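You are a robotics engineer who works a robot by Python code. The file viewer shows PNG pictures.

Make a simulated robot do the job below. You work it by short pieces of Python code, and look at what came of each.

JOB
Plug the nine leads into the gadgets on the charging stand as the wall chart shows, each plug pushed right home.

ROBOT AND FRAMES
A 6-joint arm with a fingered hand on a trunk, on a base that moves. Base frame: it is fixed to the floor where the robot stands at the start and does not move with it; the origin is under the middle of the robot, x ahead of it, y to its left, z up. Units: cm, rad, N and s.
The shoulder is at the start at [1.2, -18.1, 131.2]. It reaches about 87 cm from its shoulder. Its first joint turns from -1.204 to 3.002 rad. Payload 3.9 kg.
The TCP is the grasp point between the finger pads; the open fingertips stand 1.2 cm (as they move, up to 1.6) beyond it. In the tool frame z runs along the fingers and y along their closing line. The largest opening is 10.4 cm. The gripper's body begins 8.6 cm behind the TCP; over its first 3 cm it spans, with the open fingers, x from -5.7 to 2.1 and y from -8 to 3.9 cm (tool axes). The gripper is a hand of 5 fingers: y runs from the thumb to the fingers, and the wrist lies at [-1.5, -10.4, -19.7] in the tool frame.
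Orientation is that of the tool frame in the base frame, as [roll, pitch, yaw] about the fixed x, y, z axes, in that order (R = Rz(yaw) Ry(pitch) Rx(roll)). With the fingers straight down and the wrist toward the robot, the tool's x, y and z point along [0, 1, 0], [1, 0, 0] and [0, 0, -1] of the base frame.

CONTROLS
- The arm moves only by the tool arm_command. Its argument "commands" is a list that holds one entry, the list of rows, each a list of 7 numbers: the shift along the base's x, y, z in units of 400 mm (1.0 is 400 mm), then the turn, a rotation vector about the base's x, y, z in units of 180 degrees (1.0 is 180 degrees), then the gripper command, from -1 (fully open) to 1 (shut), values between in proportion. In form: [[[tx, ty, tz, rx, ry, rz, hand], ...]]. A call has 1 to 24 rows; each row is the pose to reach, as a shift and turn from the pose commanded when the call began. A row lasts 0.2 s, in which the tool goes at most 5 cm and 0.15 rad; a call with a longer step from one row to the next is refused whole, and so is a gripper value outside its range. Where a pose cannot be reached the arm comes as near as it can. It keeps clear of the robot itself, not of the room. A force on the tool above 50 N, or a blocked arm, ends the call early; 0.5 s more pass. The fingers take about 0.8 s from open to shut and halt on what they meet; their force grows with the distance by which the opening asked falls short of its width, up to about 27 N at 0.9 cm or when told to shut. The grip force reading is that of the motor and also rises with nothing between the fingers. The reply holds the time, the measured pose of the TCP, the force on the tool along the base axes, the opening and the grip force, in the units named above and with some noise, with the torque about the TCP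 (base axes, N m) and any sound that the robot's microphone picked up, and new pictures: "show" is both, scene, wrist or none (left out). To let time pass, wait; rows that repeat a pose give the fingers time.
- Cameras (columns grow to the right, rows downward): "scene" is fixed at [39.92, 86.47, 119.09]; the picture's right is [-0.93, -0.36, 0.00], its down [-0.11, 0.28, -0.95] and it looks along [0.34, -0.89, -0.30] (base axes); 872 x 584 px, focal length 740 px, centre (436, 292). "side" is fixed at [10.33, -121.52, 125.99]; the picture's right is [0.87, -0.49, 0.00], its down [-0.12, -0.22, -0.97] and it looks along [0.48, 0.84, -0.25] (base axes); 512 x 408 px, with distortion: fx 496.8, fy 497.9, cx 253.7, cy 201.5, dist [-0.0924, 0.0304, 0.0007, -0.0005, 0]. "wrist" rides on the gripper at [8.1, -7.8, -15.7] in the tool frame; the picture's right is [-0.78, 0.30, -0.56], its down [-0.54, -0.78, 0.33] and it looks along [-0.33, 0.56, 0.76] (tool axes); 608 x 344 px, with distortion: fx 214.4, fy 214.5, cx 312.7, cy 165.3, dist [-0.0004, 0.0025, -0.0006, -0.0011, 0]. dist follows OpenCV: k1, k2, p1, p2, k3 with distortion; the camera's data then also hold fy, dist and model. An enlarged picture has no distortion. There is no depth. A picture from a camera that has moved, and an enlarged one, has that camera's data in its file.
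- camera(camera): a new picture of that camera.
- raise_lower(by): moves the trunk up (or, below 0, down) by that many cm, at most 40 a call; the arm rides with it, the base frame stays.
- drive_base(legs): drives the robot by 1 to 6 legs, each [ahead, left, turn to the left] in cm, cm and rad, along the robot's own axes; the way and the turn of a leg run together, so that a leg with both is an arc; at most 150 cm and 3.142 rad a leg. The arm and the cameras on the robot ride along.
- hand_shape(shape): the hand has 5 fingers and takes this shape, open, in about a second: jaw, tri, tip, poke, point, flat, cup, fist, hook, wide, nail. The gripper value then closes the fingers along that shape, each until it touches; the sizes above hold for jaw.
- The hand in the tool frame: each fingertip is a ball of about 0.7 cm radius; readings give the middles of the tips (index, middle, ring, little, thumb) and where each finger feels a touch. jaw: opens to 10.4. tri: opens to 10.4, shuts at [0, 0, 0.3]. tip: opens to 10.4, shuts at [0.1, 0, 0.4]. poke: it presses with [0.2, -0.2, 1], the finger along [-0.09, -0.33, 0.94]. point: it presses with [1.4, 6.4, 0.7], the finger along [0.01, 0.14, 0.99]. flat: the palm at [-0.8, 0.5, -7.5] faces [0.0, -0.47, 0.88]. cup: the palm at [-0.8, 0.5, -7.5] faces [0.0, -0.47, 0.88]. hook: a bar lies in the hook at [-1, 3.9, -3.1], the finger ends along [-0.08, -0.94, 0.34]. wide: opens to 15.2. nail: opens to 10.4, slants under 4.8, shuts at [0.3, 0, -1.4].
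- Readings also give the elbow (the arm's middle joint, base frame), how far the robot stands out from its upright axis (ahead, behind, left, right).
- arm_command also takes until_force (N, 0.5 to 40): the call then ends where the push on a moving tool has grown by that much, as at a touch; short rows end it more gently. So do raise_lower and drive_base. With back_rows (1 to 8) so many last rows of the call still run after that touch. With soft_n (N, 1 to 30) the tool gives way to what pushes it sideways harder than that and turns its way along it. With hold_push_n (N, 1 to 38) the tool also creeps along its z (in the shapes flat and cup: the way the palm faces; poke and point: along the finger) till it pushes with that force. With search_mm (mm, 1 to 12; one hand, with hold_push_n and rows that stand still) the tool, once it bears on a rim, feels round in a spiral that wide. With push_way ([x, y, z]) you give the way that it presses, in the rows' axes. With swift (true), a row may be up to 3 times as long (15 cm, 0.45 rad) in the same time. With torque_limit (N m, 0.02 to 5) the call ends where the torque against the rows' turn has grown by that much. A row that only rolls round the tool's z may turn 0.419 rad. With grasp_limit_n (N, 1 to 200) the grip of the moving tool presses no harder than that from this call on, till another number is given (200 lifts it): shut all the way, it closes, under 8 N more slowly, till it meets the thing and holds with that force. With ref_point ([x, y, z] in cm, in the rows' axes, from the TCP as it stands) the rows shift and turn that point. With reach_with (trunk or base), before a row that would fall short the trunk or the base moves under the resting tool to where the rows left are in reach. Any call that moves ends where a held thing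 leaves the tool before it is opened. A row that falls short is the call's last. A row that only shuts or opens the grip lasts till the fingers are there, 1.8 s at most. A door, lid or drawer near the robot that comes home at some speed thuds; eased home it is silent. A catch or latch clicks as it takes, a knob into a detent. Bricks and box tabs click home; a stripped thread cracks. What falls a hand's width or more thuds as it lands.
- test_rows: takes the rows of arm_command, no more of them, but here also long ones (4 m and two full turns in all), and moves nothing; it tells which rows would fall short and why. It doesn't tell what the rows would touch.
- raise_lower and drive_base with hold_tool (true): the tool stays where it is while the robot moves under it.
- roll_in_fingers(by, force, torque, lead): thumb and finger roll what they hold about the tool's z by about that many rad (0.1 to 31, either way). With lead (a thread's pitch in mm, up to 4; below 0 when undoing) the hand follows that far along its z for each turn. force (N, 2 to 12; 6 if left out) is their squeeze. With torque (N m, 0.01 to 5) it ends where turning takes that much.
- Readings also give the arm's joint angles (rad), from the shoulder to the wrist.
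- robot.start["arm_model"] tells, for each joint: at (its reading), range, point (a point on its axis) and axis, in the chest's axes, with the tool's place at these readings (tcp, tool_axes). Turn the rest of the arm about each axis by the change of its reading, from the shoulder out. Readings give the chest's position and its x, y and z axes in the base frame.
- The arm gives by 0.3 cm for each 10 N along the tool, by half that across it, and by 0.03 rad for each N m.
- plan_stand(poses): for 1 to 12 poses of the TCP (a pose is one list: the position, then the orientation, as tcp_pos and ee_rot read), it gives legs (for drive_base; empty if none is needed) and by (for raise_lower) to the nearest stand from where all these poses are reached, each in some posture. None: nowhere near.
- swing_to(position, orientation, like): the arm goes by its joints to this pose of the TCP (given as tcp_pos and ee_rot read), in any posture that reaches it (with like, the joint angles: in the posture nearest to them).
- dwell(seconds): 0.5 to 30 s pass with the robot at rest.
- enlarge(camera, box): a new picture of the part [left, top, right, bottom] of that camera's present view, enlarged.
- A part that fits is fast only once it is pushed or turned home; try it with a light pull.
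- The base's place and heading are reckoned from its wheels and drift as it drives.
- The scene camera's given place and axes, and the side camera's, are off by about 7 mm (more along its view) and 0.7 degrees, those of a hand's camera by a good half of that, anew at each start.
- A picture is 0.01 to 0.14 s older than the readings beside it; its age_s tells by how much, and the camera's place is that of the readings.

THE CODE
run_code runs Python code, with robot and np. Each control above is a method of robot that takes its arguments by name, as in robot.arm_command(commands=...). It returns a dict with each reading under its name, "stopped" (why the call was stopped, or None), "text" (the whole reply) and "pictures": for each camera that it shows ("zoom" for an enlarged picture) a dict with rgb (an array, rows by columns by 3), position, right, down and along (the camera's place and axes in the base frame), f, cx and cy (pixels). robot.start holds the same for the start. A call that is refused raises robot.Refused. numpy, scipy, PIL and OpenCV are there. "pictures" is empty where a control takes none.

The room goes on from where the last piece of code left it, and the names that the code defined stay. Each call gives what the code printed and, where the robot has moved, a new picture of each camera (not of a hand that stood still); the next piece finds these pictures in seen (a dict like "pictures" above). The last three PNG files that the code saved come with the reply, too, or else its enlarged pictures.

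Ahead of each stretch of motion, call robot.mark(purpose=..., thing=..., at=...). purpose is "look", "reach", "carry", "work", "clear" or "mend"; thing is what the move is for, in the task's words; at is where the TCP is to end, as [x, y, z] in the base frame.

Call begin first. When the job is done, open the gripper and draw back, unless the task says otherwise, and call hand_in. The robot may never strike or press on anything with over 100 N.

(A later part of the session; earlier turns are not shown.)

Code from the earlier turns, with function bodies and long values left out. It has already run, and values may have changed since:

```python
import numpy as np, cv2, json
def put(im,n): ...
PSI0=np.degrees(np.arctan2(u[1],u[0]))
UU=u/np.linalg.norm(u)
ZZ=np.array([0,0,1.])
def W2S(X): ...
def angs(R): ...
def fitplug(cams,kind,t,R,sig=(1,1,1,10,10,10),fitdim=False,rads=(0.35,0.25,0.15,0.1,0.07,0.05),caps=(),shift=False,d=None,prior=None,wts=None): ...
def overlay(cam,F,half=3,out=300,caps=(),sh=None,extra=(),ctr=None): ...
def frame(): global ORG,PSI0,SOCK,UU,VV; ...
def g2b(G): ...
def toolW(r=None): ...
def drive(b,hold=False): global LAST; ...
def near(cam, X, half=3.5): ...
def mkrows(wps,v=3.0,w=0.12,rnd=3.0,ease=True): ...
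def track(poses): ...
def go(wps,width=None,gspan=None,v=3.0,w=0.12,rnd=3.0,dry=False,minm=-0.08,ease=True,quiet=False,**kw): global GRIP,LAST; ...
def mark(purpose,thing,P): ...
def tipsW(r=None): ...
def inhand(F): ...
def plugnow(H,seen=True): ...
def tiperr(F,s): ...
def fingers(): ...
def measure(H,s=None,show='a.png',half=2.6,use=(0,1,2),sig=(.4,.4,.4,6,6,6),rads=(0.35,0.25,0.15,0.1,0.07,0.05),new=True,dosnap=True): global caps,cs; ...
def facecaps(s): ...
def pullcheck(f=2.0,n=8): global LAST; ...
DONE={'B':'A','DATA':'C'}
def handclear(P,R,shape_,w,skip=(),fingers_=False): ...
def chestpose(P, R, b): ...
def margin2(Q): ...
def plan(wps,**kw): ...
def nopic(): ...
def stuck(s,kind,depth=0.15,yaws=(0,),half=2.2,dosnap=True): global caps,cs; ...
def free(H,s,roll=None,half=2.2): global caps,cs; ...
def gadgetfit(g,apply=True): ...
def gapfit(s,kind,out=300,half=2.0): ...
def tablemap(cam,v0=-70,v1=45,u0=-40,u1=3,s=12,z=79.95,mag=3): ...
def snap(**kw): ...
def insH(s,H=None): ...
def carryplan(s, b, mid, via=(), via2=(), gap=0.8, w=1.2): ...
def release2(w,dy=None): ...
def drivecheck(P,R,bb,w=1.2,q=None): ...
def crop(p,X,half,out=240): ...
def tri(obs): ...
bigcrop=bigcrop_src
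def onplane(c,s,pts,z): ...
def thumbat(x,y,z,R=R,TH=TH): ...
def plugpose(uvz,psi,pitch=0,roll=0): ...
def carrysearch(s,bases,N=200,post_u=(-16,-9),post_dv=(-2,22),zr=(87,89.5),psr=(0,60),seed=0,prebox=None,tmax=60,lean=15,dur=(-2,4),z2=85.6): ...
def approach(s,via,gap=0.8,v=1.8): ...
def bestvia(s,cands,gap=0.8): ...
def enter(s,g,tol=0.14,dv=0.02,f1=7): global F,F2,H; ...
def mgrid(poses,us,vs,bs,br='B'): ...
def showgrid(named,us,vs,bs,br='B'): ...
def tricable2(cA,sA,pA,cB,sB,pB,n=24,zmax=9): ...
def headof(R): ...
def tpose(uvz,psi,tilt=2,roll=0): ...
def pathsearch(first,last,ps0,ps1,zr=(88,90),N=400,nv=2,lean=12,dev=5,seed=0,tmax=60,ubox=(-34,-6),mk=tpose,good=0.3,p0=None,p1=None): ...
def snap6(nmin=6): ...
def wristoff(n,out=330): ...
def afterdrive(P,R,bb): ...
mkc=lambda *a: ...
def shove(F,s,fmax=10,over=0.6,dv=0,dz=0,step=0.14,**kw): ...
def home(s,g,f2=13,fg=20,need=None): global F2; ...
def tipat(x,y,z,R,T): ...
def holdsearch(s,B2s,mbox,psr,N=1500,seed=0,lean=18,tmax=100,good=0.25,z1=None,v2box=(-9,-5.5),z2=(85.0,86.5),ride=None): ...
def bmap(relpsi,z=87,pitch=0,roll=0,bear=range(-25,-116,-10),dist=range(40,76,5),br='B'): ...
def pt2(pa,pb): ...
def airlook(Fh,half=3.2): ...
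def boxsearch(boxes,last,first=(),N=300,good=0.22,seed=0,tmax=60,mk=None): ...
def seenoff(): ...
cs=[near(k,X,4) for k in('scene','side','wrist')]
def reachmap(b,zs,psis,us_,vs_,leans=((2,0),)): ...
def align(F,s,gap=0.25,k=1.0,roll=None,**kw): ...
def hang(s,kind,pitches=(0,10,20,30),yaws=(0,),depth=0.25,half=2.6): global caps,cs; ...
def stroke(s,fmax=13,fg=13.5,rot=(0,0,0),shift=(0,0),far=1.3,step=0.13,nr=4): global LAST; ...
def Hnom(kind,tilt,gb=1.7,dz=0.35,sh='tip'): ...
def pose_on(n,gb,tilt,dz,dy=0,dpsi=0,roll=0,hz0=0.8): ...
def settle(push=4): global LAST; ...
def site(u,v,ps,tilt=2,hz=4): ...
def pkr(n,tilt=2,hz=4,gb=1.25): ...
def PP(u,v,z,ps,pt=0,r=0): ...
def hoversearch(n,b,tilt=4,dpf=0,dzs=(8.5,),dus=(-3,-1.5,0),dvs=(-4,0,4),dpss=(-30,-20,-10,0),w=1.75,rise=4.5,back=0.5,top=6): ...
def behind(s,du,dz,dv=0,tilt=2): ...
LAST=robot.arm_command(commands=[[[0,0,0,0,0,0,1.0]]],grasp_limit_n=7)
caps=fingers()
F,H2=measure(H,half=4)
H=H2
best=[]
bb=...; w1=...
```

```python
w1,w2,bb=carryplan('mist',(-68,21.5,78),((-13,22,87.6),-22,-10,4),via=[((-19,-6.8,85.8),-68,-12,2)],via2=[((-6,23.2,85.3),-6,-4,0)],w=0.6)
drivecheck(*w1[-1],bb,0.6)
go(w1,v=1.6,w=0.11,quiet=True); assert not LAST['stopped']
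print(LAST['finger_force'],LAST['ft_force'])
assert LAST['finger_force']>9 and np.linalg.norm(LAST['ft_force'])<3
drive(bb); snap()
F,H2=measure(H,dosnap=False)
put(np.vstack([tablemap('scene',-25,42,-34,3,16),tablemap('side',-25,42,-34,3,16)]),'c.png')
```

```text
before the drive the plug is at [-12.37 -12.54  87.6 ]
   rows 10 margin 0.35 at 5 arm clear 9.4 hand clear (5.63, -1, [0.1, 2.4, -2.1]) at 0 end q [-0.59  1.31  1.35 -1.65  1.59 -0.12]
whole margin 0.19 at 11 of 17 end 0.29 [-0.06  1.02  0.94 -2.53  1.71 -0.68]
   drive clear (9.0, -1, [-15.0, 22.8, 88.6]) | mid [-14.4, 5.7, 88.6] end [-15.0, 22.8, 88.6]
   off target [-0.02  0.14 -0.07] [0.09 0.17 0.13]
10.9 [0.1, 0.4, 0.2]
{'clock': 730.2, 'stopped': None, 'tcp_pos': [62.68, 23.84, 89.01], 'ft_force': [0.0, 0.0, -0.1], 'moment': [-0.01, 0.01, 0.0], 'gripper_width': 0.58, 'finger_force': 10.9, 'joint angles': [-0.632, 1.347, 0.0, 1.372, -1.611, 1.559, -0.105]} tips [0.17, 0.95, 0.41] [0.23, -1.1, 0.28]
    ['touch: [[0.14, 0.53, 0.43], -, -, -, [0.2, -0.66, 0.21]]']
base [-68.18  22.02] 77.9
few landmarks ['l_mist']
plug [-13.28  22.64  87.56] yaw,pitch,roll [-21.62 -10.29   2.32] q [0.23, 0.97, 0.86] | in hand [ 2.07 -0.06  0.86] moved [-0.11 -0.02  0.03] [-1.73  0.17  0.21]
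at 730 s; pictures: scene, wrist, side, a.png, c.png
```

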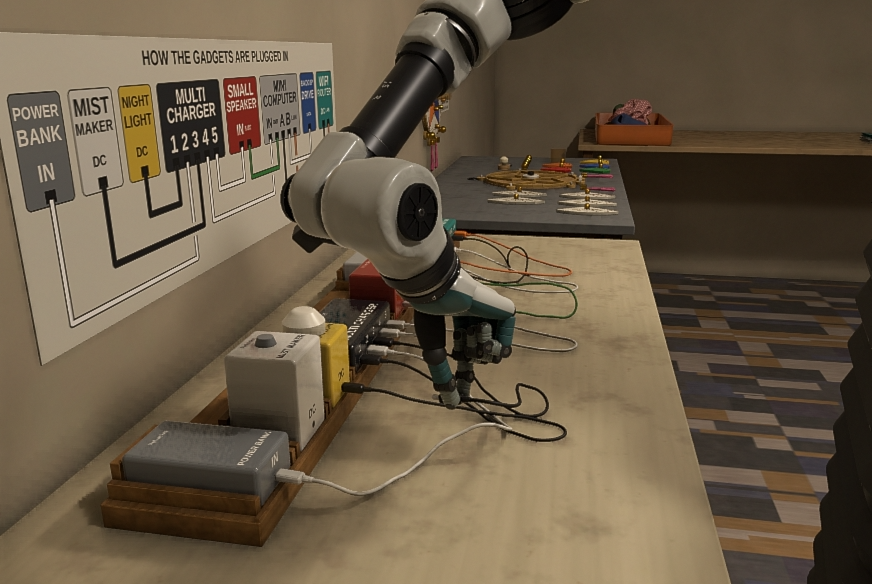

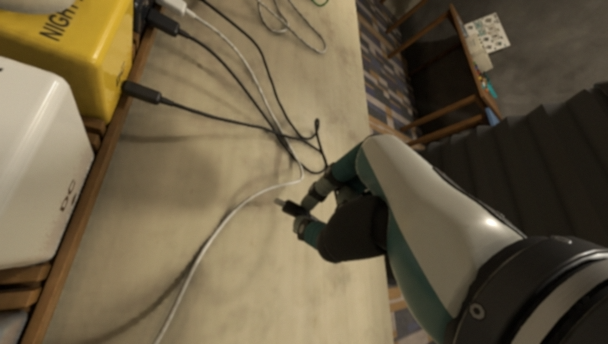

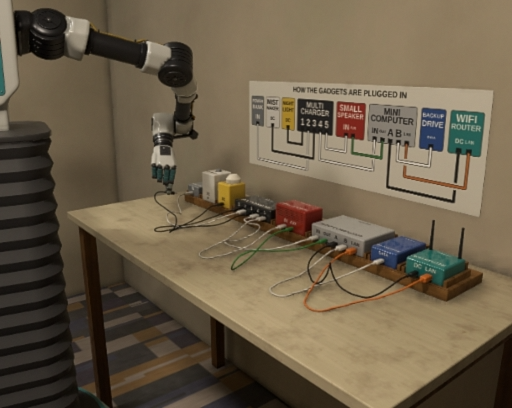

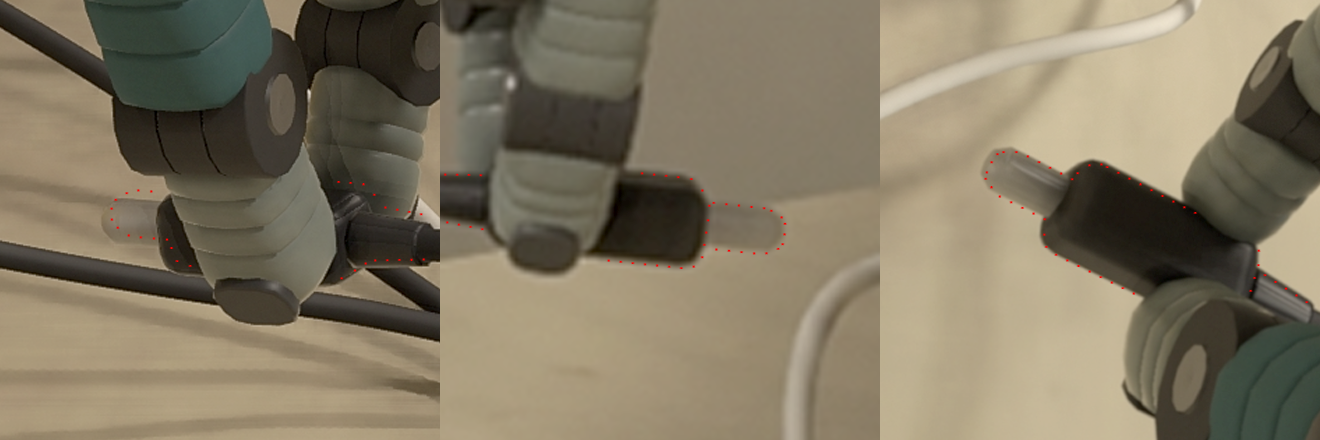

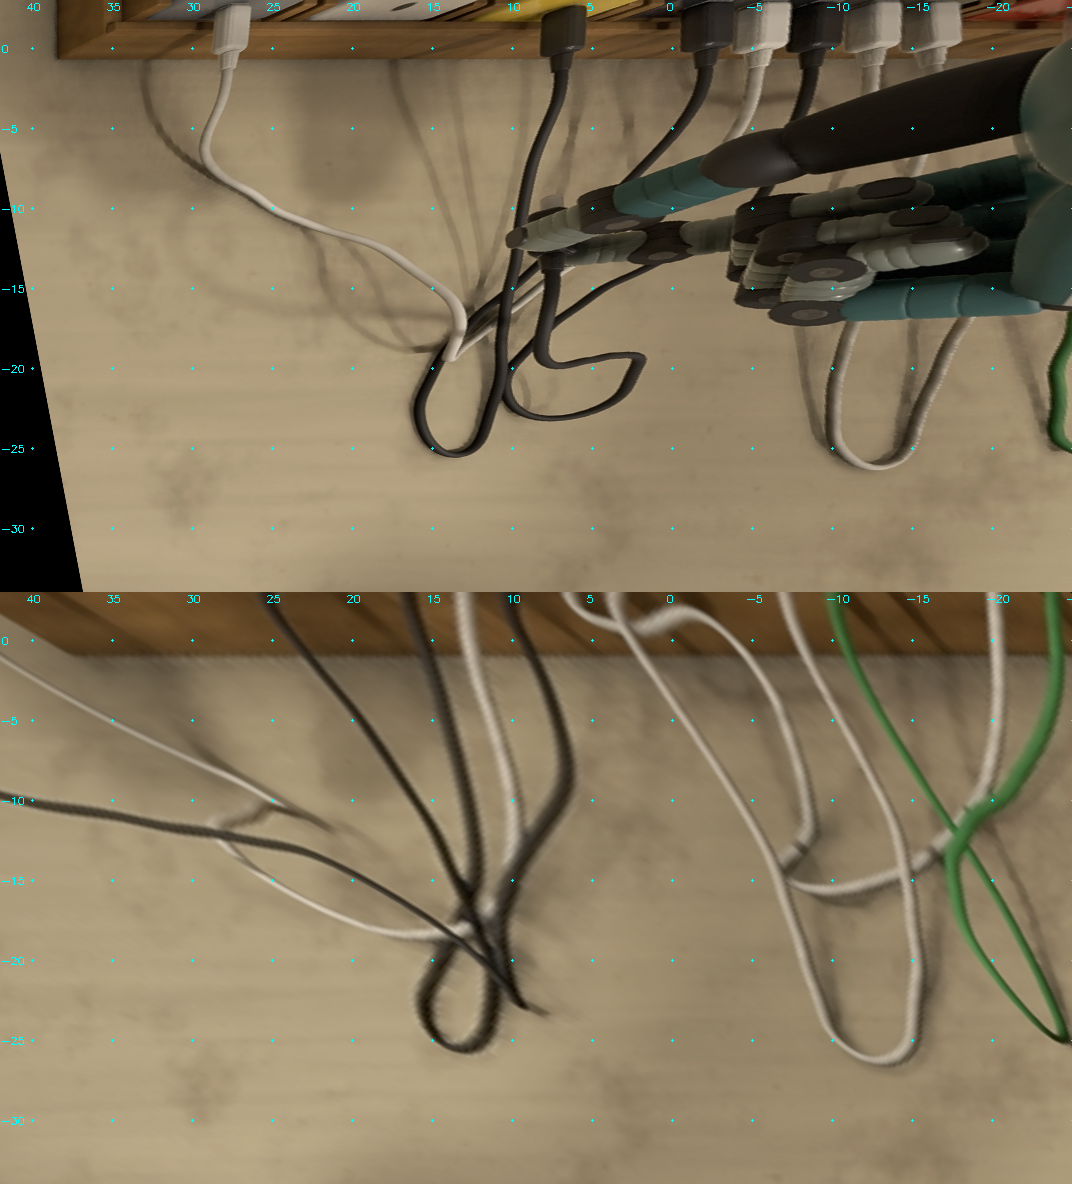

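```python
H=H2; gadgetfit('mist')
approach('mist',[((-6.5,23.2,85.2),-6,-4,0)],gap=1.3,v=1.6)
F,H2=free(H,'mist')
```

```text
mist shift [0. 0.] deg 0.0 seen [4, 2] res 0.7
   rows 8 margin 0.25 at 3 arm clear 10.5 hand clear (3.01, 1, [0.6, -3.2, -7.7]) at 7 end q [-0.21  1.08  1.09 -2.38  1.69 -0.56]
   off target [ 0.02  0.07 -0.13] [ 0.26  0.11 -0.14]
landmarks 6 err mrad [0.08 0.18] base [-68.07  22.04] 78.1 n [-0.  0.  0.] [-0.03  0.01 -0.02]
TIP u,v,z [-1.16  0.24 -0.03] yaw,pitch,roll [-0.77 -1.77  1.98] q [0.99, 0.57, 0.72] | in hand [ 2.13 -0.04  0.84] [ 0.06 -6.52  3.85]
at 733 s; pictures: scene, wrist, side, a.png
```

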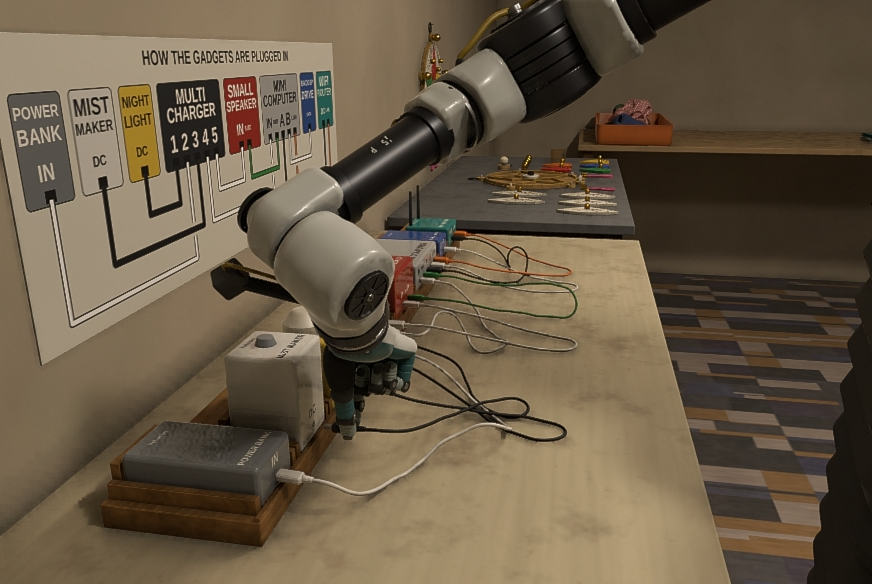

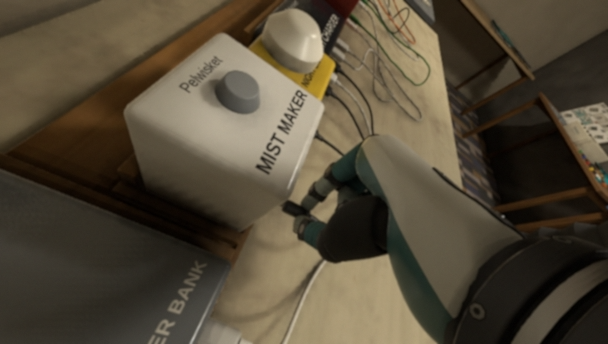

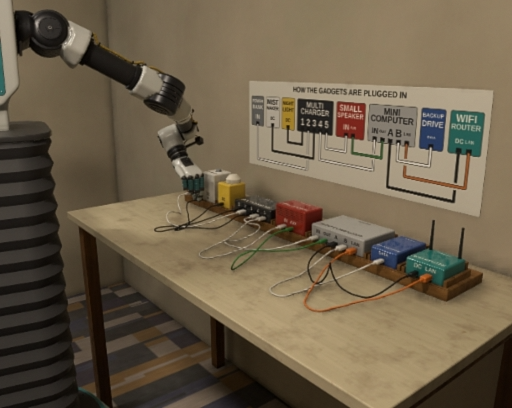

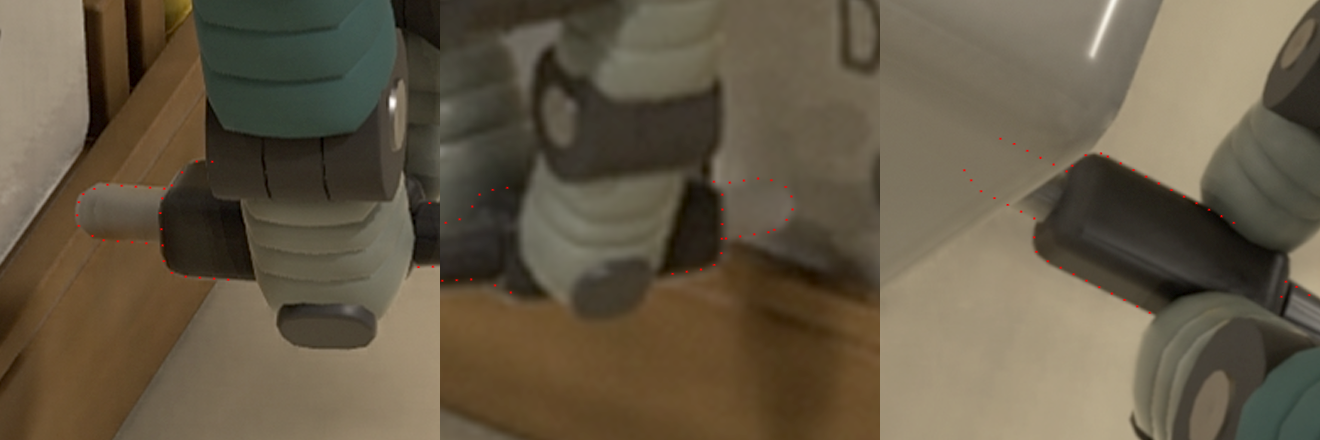

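```python
H=H2
def free2(H,s,half=2.2):
    global cs,caps
    snap(); F0=plugnow(H); X=F0['t']-F0['R'][:,0]*0.5; cs=[near('scene',X,3.8),near('side',X,3.8),near('wrist',X,3.8)]; caps=fingers()+facecaps(s)
    F=fitplug(cs[:2],H['kind'],F0['t'],F0['R'],sig=np.array((.2,.2,.2,2,3,5)),caps=caps,shift=0.015,rads=(0.25,0.15,0.1,0.07,0.05)); H2=inhand(F)
    print('by hand',tiperr(F0,s),'TIP u,v,z',tiperr(F,s),'yaw,pitch,roll',angs(F['R'])-[PSI0,0,0],'q',F['q'],'| in hand',H2['t'])
    put(np.hstack([overlay(c,F,half,440,caps=caps,ctr=F['t']-F['R'][:,0]*0.2,extra=[SOCK[s][None]]) for c in cs]),'a.png'); return F,H2
mark('work','DC plug into the mist maker',insH('mist')[1][0]-UU*0.4)
align(F,'mist',0.3,1.0)
F,H2=free2(H,'mist'); print(handclear(*insH('mist')[1],'tip',0.5))
```

```text
off target [-0.17 -0.13  0.07] [0.1  0.12 0.27]
landmarks 7 err mrad [0.16 0.43] base [-68.11  22.09] 78.1 n [ 0.03  0.01 -0.01] [-0.05  0.08 -0.03]
by hand [-0.4  -0.06  0.01] TIP u,v,z [-0.39 -0.06 -0.02] yaw,pitch,roll [0.77 0.11 1.67] q [0.99, 0.59] | in hand [ 2.14 -0.04  0.88]
(0.76, 1, [0.6, -3.2, -7.7])
at 733 s; pictures: scene, wrist, side, a.png
```

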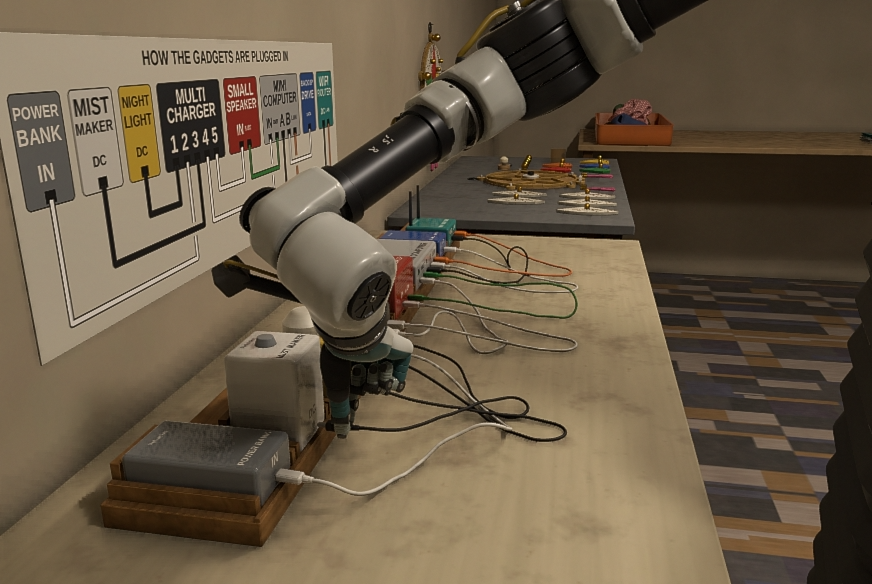

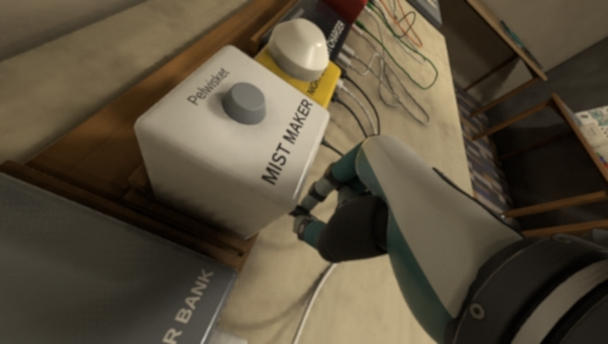

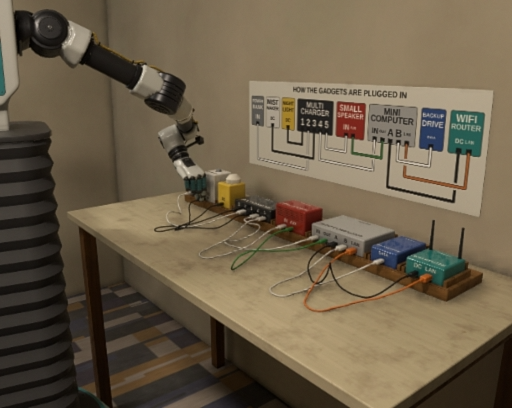

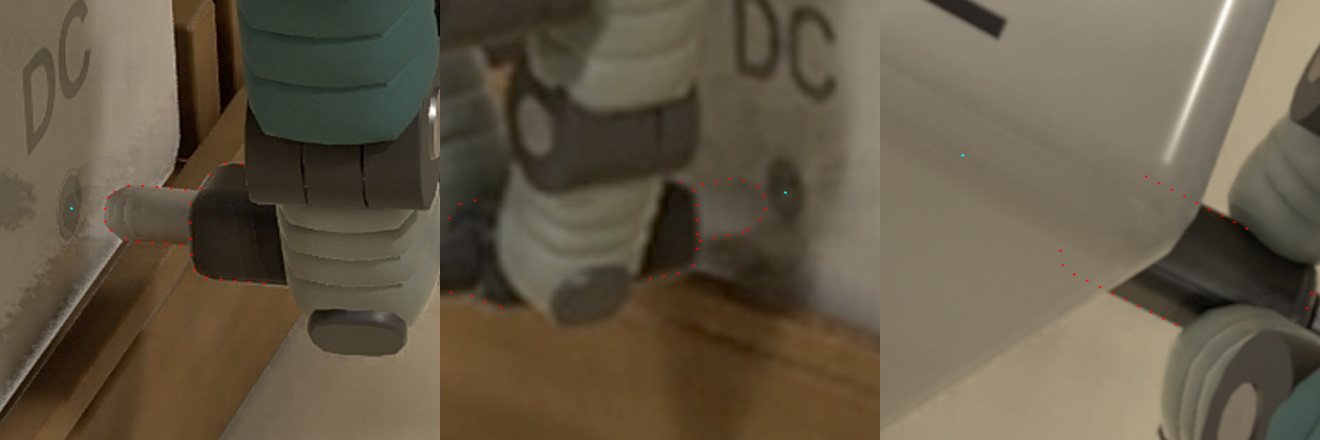

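```python
sn=shove(F,'mist',fmax=6.5,over=0.3); print('snap',sn)
gadgetfit('mist'); F,H3=free2(H,'mist')
```

```text
tcp [-2.61 23.18 84.09] force u,v,z [-2.91  0.07  0.7 ] width 0.58 grip 10.8 stopped in row 12: the force on the tool changed by as much as was asked; the commanded pose now lies on the row's line, as far along as the tool got ['touch: [[0.21, 0.52, 0.38], -, -, -, [0.05, -0.62, 0.31]]']
tool from home u,v,z [-0.3  -0.14 -0.17]
snap False
mist shift [0.1  0.02] deg -0.01 seen [3, 0] res 1.0
landmarks 6 err mrad [0.11 0.22] base [-68.16  22.08] 78.1 n [0.03 0.03 0.03] [-0.03 -0.    0.  ]
by hand [ 0.45 -0.08 -0.14] TIP u,v,z [0.39 0.07 0.04] yaw,pitch,roll [3.56 3.59 1.91] q [0.97, 0.75] | in hand [ 2.09 -0.13  0.72]
at 736 s; pictures: scene, wrist, side, a.png
```

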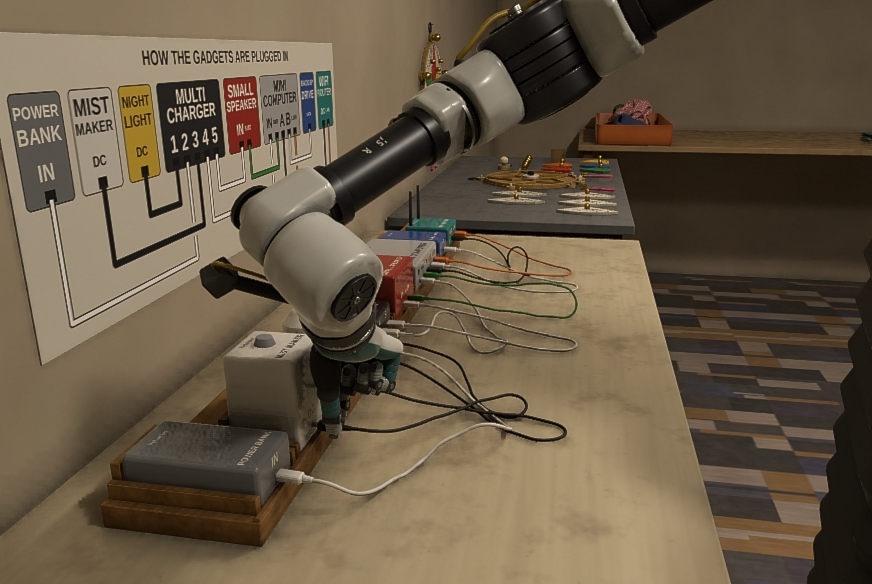

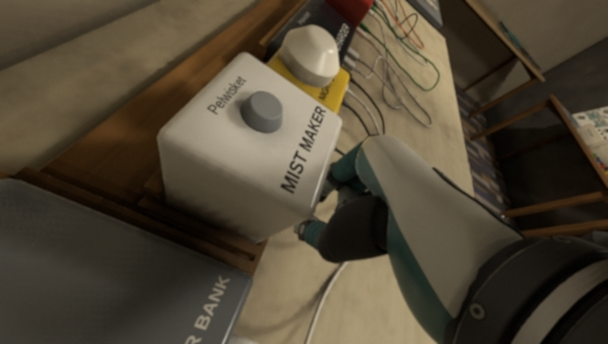

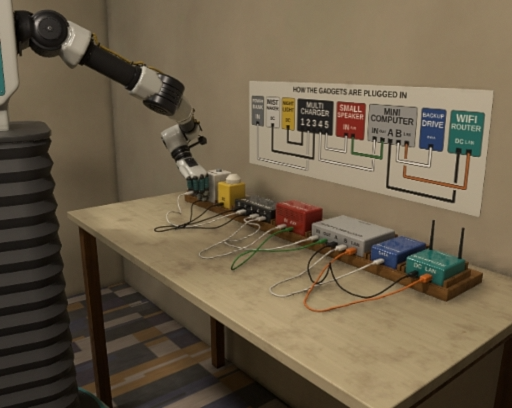

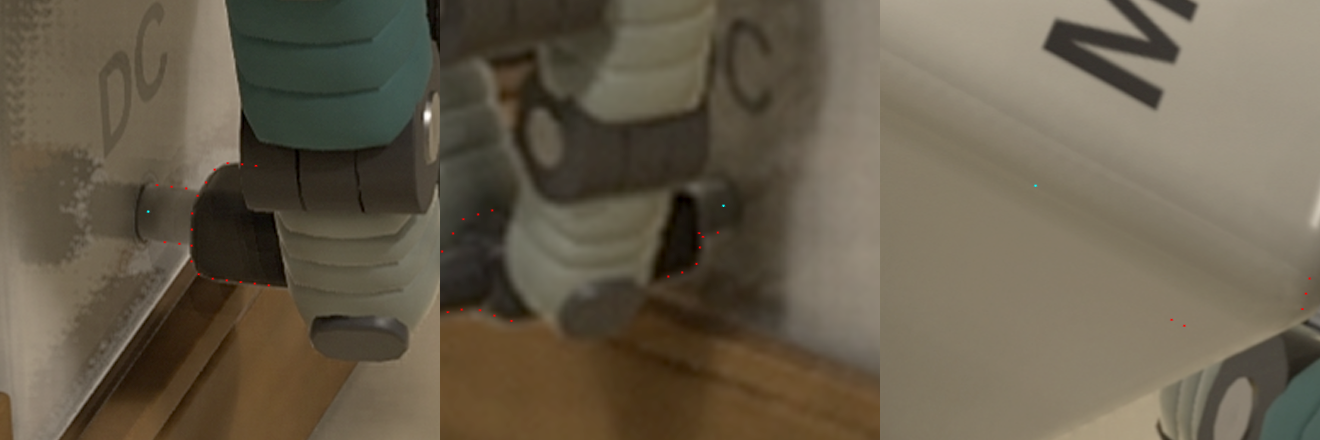

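```python
sn=stroke('mist',13,fg=17,rot=(-2.5,0,0),shift=(0.06,0.17),far=1.2); print('snap',sn)
gadgetfit('mist'); F,H3=free2(H3,'mist'); print('shoulder',W2S(F['t'])-W2S(SOCK['mist']))
```

```text
tcp [-2.03 23.57 84.32] force u,v,z [-12.86   0.31   1.1 ] moment [-0.02, 0.07, 0.01] width 0.5 grip 17.3 None ['touch: [[0.11, 0.5, 0.4], -, -, -, [0.01, -0.65, 0.36]]', 'heard: snap'] [0.05, 0.9, 0.41] [0.02, -1.09, 0.22]
snap True
mist shift [0.1  0.02] deg -0.04 seen [2, 0] res 0.1
landmarks 6 err mrad [0.07 0.1 ] base [-68.15  22.03] 78.1 n [ 0.11 -0.08 -0.04] [ 0.08  0.   -0.03]
by hand [1.19 0.14 0.25] TIP u,v,z [0.94 0.08 0.06] yaw,pitch,roll [ 1.22 -0.04  1.71] q [0.96, 0.78] | in hand [ 1.83 -0.07  0.82]
shoulder [-0.01  0.06  0.06]
at 738 s; pictures: scene, wrist, side, a.png
```

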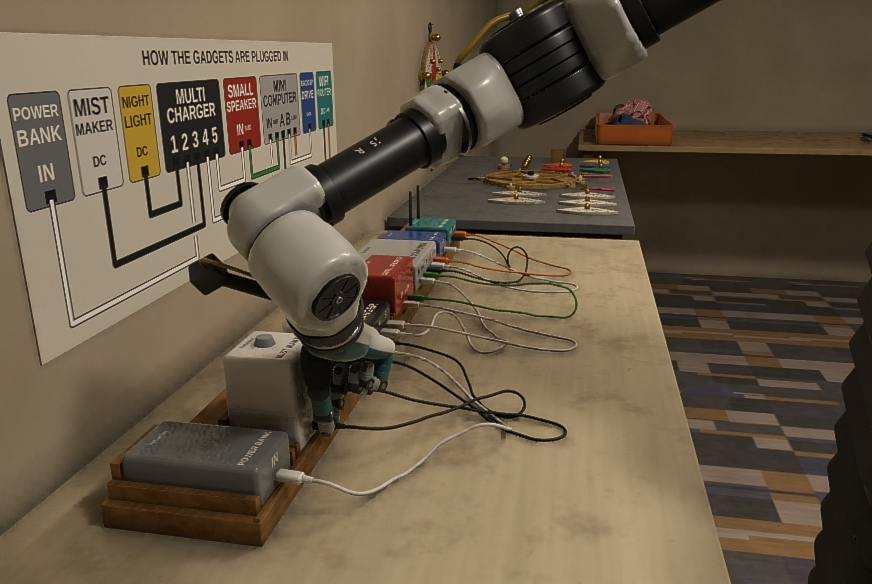

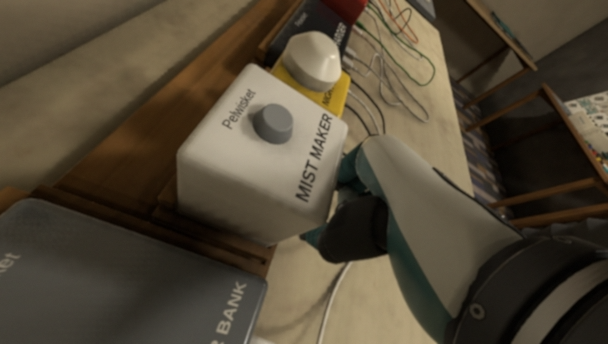

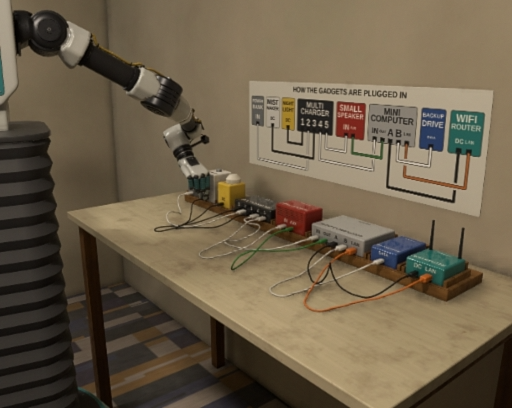

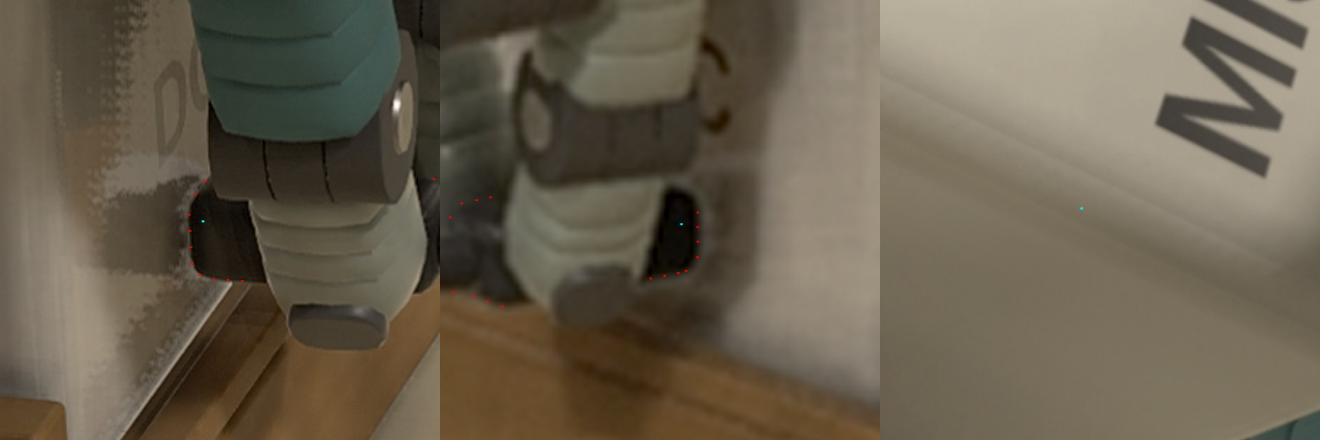

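```python
pullcheck(2.0,8)
gadgetfit('mist'); F,H3=free2(H3,'mist'); print('shoulder',W2S(F['t'])-W2S(SOCK['mist']),LAST['ft_force'])
gadgetfit('pc')
ims=gapfit('cIN','C',440,1.6)+gapfit('B','A',440,1.6)[1:]
put(np.hstack(ims),'b.png')
put(np.hstack([bigcrop('scene',SOCK['cIN']-UU*0.8,1.6,440)[2],bigcrop('side',SOCK['cIN']-UU*0.8,1.6,440)[2],bigcrop('side',SOCK['B']-UU*0.8,1.6,440)[2]]),'c.png')
```

```text
pull: came back 0.55 force u 3.0 None ['mean force: [-0.07, 0.04, -1.0]']
mist shift [-0.09  0.03] deg -0.02 seen [2, 0] res 2.0
landmarks 6 err mrad [0.09 0.14] base [-68.12  22.08] 78.1 n [ 0.05  0.04 -0.06] [ 0.    0.03 -0.02]
by hand [0.61 0.1  0.12] TIP u,v,z [0.9  0.1  0.05] yaw,pitch,roll [-0.82 -0.17  2.04] q [0.94, 0.75] | in hand [ 2.11 -0.12  0.91]
shoulder [-0.05  0.11  0.05] [3.0, 0.4, -1.7]
pc shift [ 0.07 -0.  ] deg 0.09 seen [7, 10] res 1.5
cIN shoulder [-0.12  0.03 -0.01] [-5.14  1.3  -1.14] [0.96, 0.99]
B shoulder [-0.08  0.05 -0.  ] [-2.11  1.59  0.81] [0.71, 0.94]
at 740 s; pictures: scene, wrist, side, a.png, b.png, c.png
```

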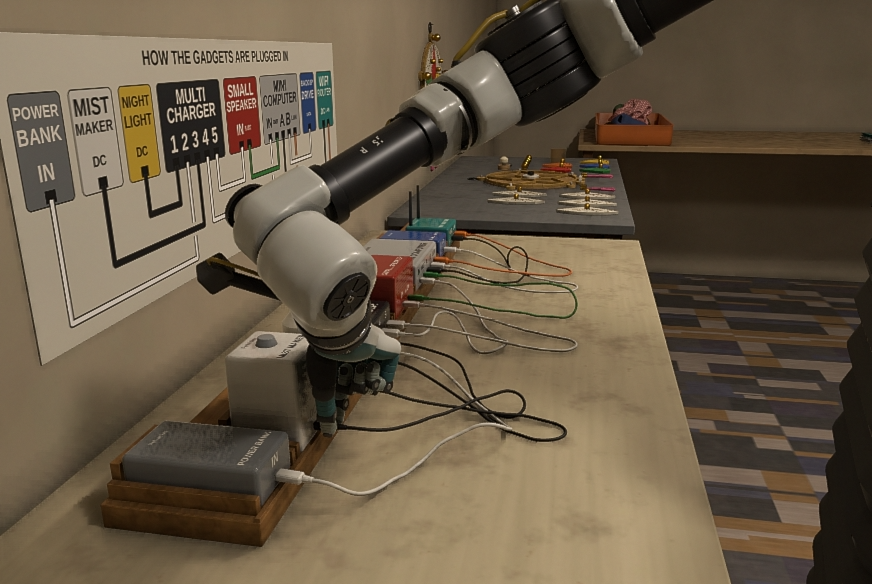

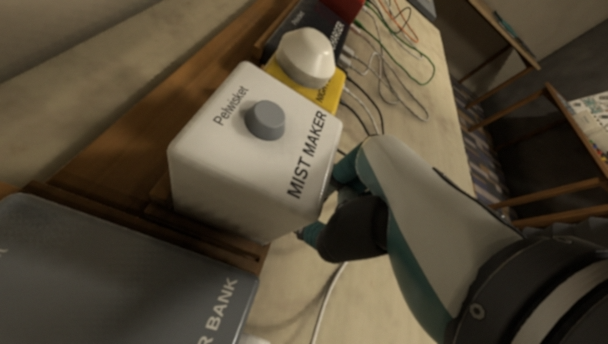

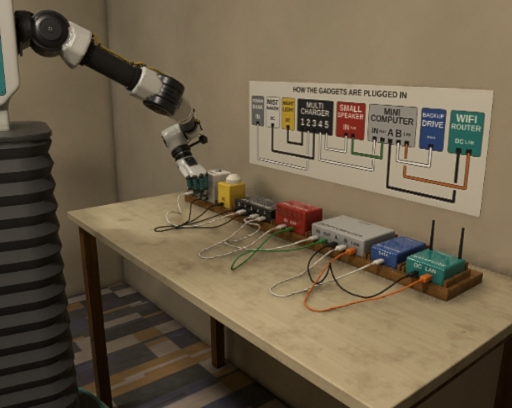

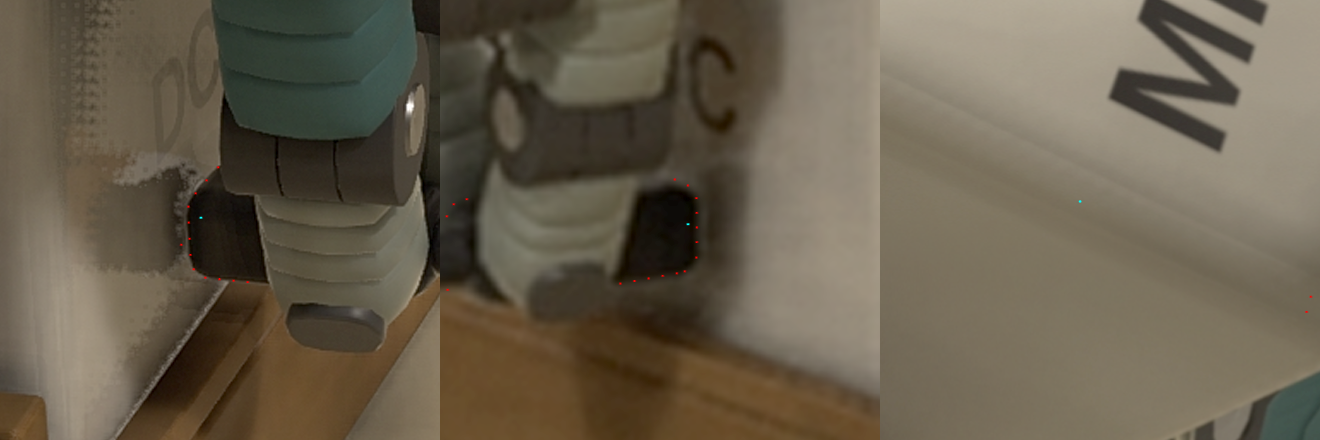

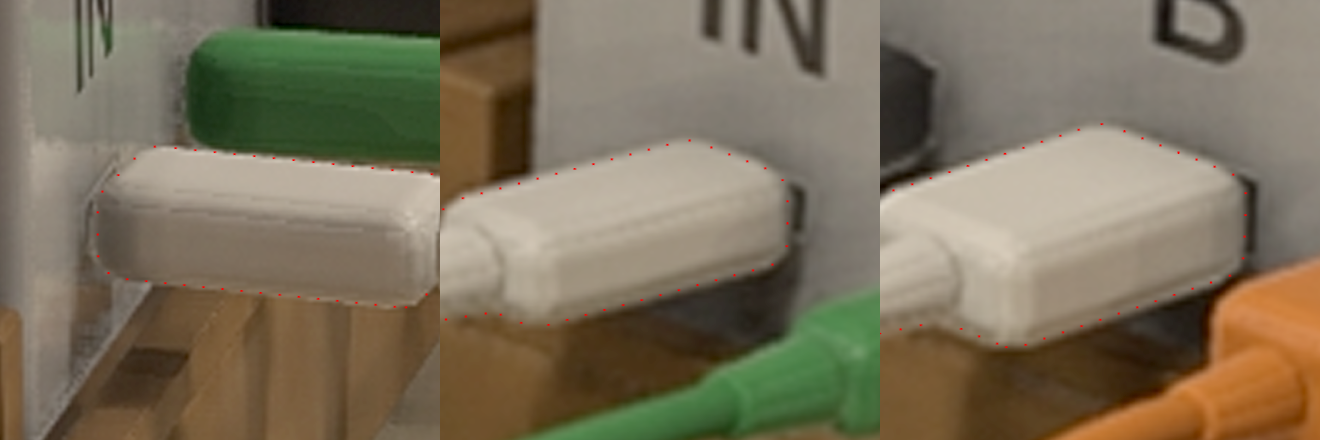

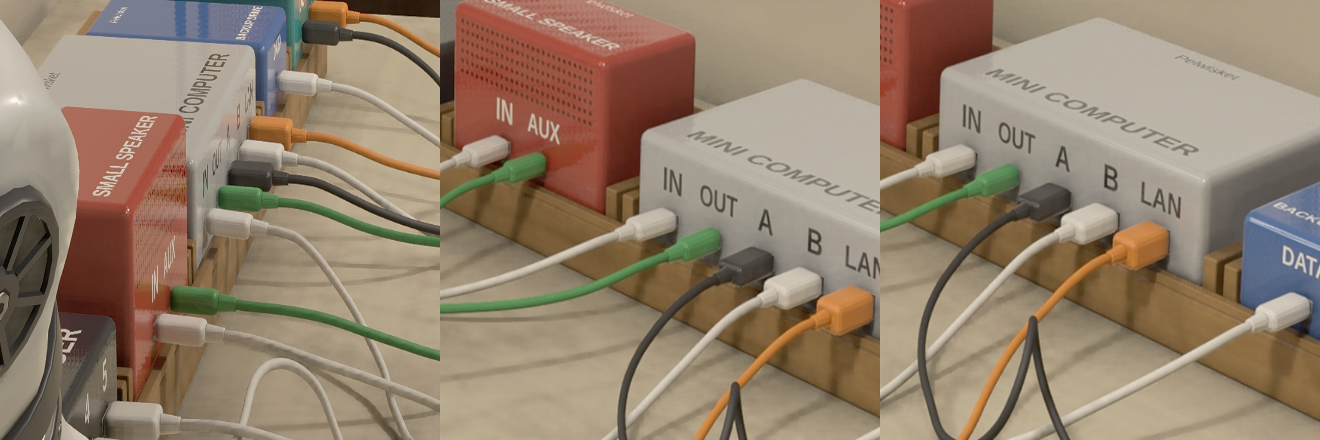

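```python
mark('clear','mist maker lead in mist maker DC',toolW()[0]+ZZ*4-UU*4)
release2(1.6); DONE['mist']='D'
bb=g2b((-68,-29.3,78))[0]; so=np.zeros(3); P0_,R0_=toolW()
tgt=chestpose(*behind('cIN',6.5,4.2,0.4,tilt=4),bb); print(W2S(tgt[0]))
wps=[(P0_+ZZ*1.3-UU*0.5,R0_),tgt]
m,ac,hc=plan(wps,w=1.6,rnd=1.2); drivecheck(*tgt,bb,1.6)
ms,qs=track(mkrows(wps+[chestpose(*behind('cIN',3.5,1.7),bb),chestpose(*behind('cIN',2.8,0.1),bb),chestpose(*behind('B',3.5,2.2),bb),chestpose(*behind('B',2.8,0.1),bb)],2,0.12,1.0)); print(ms.round(2))
assert m>0.15 and hc>0.3
mark('work','press the plug in computer IN right home',behind('cIN',3.1,0.1)[0])
go(wps,v=1.6,rnd=1.2,quiet=True); assert not LAST['stopped']
drive(bb); snap()
gadgetfit('mist'); gadgetfit('light'); gadgetfit('bank'); put(np.hstack(gapfit('mist','D')+gapfit('light','D')),'a.png')
```

```text
tcp [-2.39 23.69 84.41] force u,v,z [-0.92 -0.09  0.3 ] width 1.66 grip 0.1 None []
tips [0.13, 1.46, 0.45] [-0.04, -1.65, 0.28]
[-6.6  23.87 88.22]
   rows 5 margin 0.31 at 1 arm clear 10.9 hand clear (0.35, 31, [0.0, 1.5, 0.4]) at 0 end q [-0.42  1.26  1.29 -2.1   1.63 -0.41]
   drive clear (4.75, 23, [-6.5, -8.3, 88.2]) | mid [-6.5, -1.9, 88.2] end [-6.5, -27.6, 88.2]
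[0.31 0.31 0.33 0.35 0.35 0.36 0.4  0.46 0.53 0.46 0.32 0.45 0.5 ]
   off target [-0.23 -0.09 -0.07] [-0.42 -0.08 -0.47]
{'clock': 746.8, 'stopped': None, 'tcp_pos': [77.8, -26.12, 88.66], 'ft_force': [-0.3, -1.2, 0.2], 'moment': [0.03, -0.01, 0.04], 'gripper_width': 1.66, 'finger_force': 0.0, 'joint angles': [-0.436, 1.269, 0.0, 1.311, -2.086, 1.642, -0.386]} tips [0.13, 1.46, 0.45] [-0.04, -1.65, 0.28]
base [-67.24 -29.4 ] 77.8
landmarks 11 err mrad [0.1  0.27] base [-67.67 -29.82] 77.9 n [-0.02  0.02  0.03] [-0.07 -0.02 -0.04]
mist shift [-0.1   0.03] deg -0.02 seen [4, 1] res 0.6
light shift [-0.1   0.11] deg 0.0 seen [1, 1] res 0.9
bank shift [0.03 0.1 ] deg -0.11 seen [3, 1] res 0.2
mist shoulder [-0.04  0.05  0.02] [-2.55 -0.41  1.1 ] [1.0, 0.86]
light shoulder [-0.05  0.04  0.02] [-0.45  1.17  0.61] [1.0, 0.94]
at 747 s; pictures: scene, wrist, side, a.png
```

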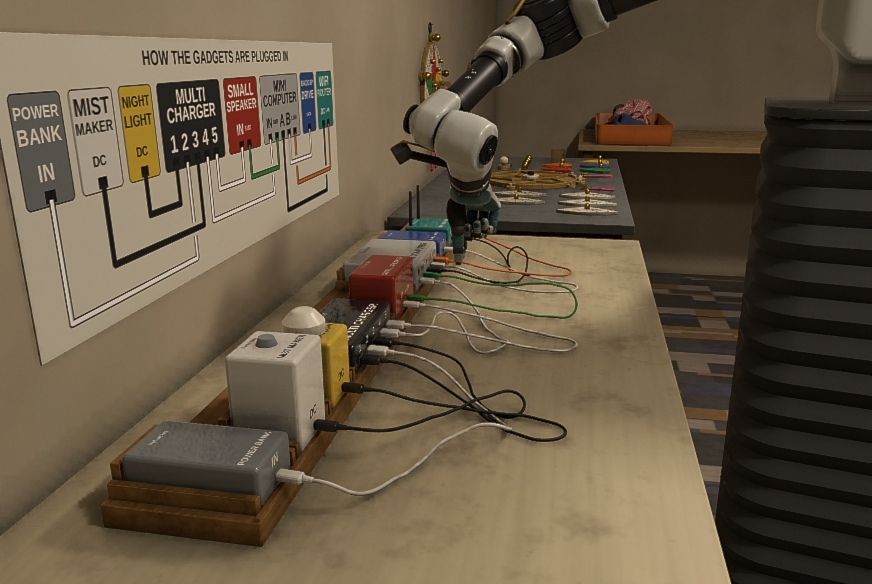

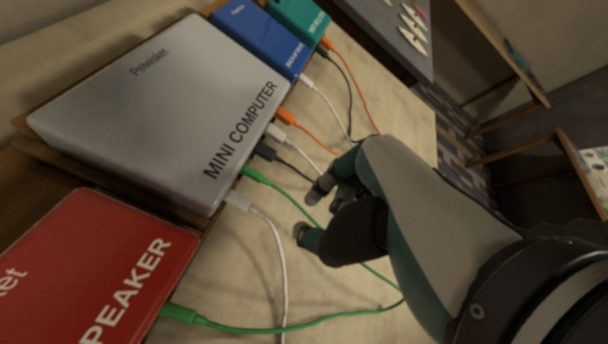

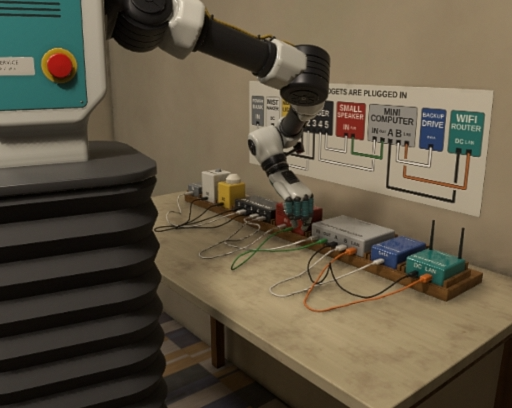

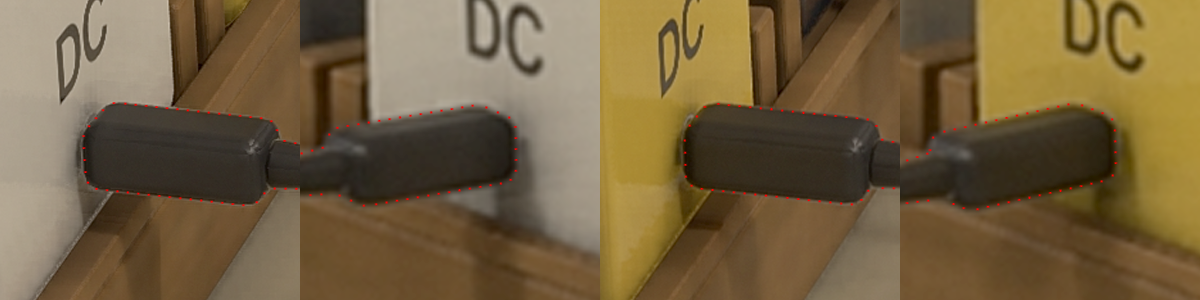

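```python
gadgetfit('pc')
FB=stuck('B','A',depth=0.85,yaws=(-2,),dosnap=False,half=2.4)
import shutil
FC=stuck('cIN','C',depth=0.6,yaws=(-5,0),dosnap=False,half=2.4)
```

```text
pc shift [ 0.07 -0.  ] deg 0.09 seen [8, 10] res 1.7
shoulder [-0.11  0.07 -0.  ] yaw,pitch,roll [-1.11  1.86 -0.11] [0.78, 0.87, 0.88] tip [0.81 0.05 0.03] in hand [6.48 9.06 5.05] tips [0.13, 1.46, 0.45] [-0.04, -1.65, 0.28]
shoulder [-0.12  0.04 -0.01] yaw,pitch,roll [-5.17  1.35 -1.1 ] [0.94, 0.96, 0.79] tip [ 0.57 -0.03  0.  ] in hand [ 6.42 -0.23  5.02] tips [0.13, 1.46, 0.45] [-0.04, -1.65, 0.28]
at 747 s; pictures: a.png
```

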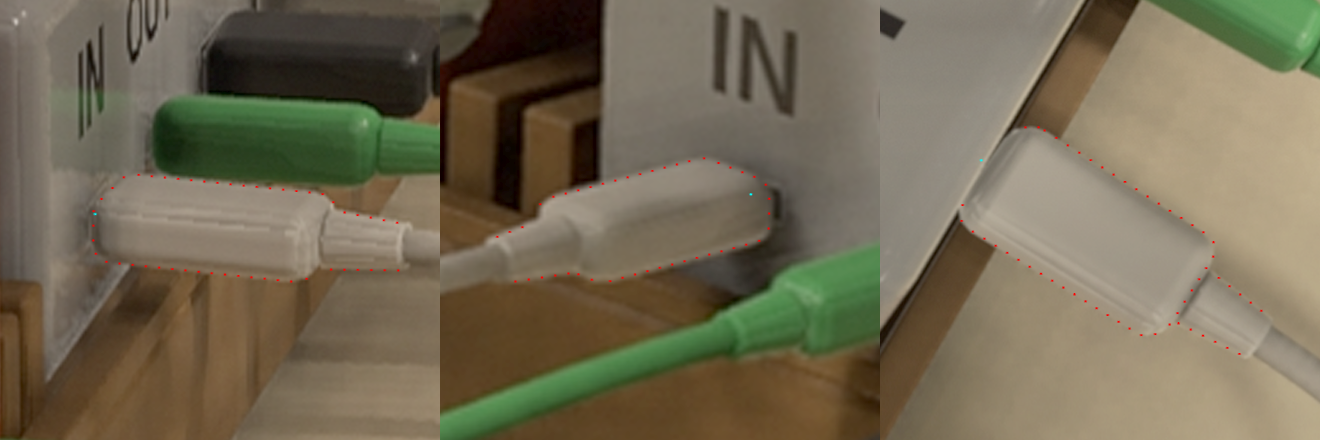

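```python
so=seenoff()
wps=[behind('cIN',3.6,1.9,0.25),behind('cIN',3.5,0.02,0.25)]
m,ac,hc=plan(wps,w=1.6,rnd=0.8); assert m>0.15
go(wps,v=1.0,w=0.1,rnd=0.8,quiet=True); assert not LAST['stopped']
snap(verbose=False); T=tipsW()[[0,4]]+seenoff(); print((T-FC['t'])@FC['R'],LAST['ft_force'],LAST.get('touch'))
F2=stuck('cIN','C',depth=0.6,yaws=(-5,),dosnap=False,half=3)
```

```text
rows 5 margin 0.32 at 2 arm clear 10.8 hand clear (0.46, 17, [0.0, 1.5, 0.4]) at 4 end q [-0.16  1.07  1.01 -2.36  1.66 -0.65]
   off target [-0.06  0.28 -0.15] [-0.25 -0.08  0.17]
landmarks 9 err mrad [0.11 0.29] base [-67.64 -29.69] 77.9 n [-0.    0.03 -0.07] [-0.08 -0.08 -0.01]
[[-3.09 -1.33 -0.07]
 [-3.55  1.75  0.15]] [-0.1, 0.3, 0.6] None
shoulder [-0.11  0.05  0.  ] yaw,pitch,roll [-4.95  1.24 -3.46] [0.85, 0.82, 0.94] tip [ 0.58 -0.01  0.02] in hand [3.34 0.41 0.43] tips [0.13, 1.46, 0.45] [-0.04, -1.65, 0.28]
at 749 s; pictures: scene, wrist, side, a.png
```

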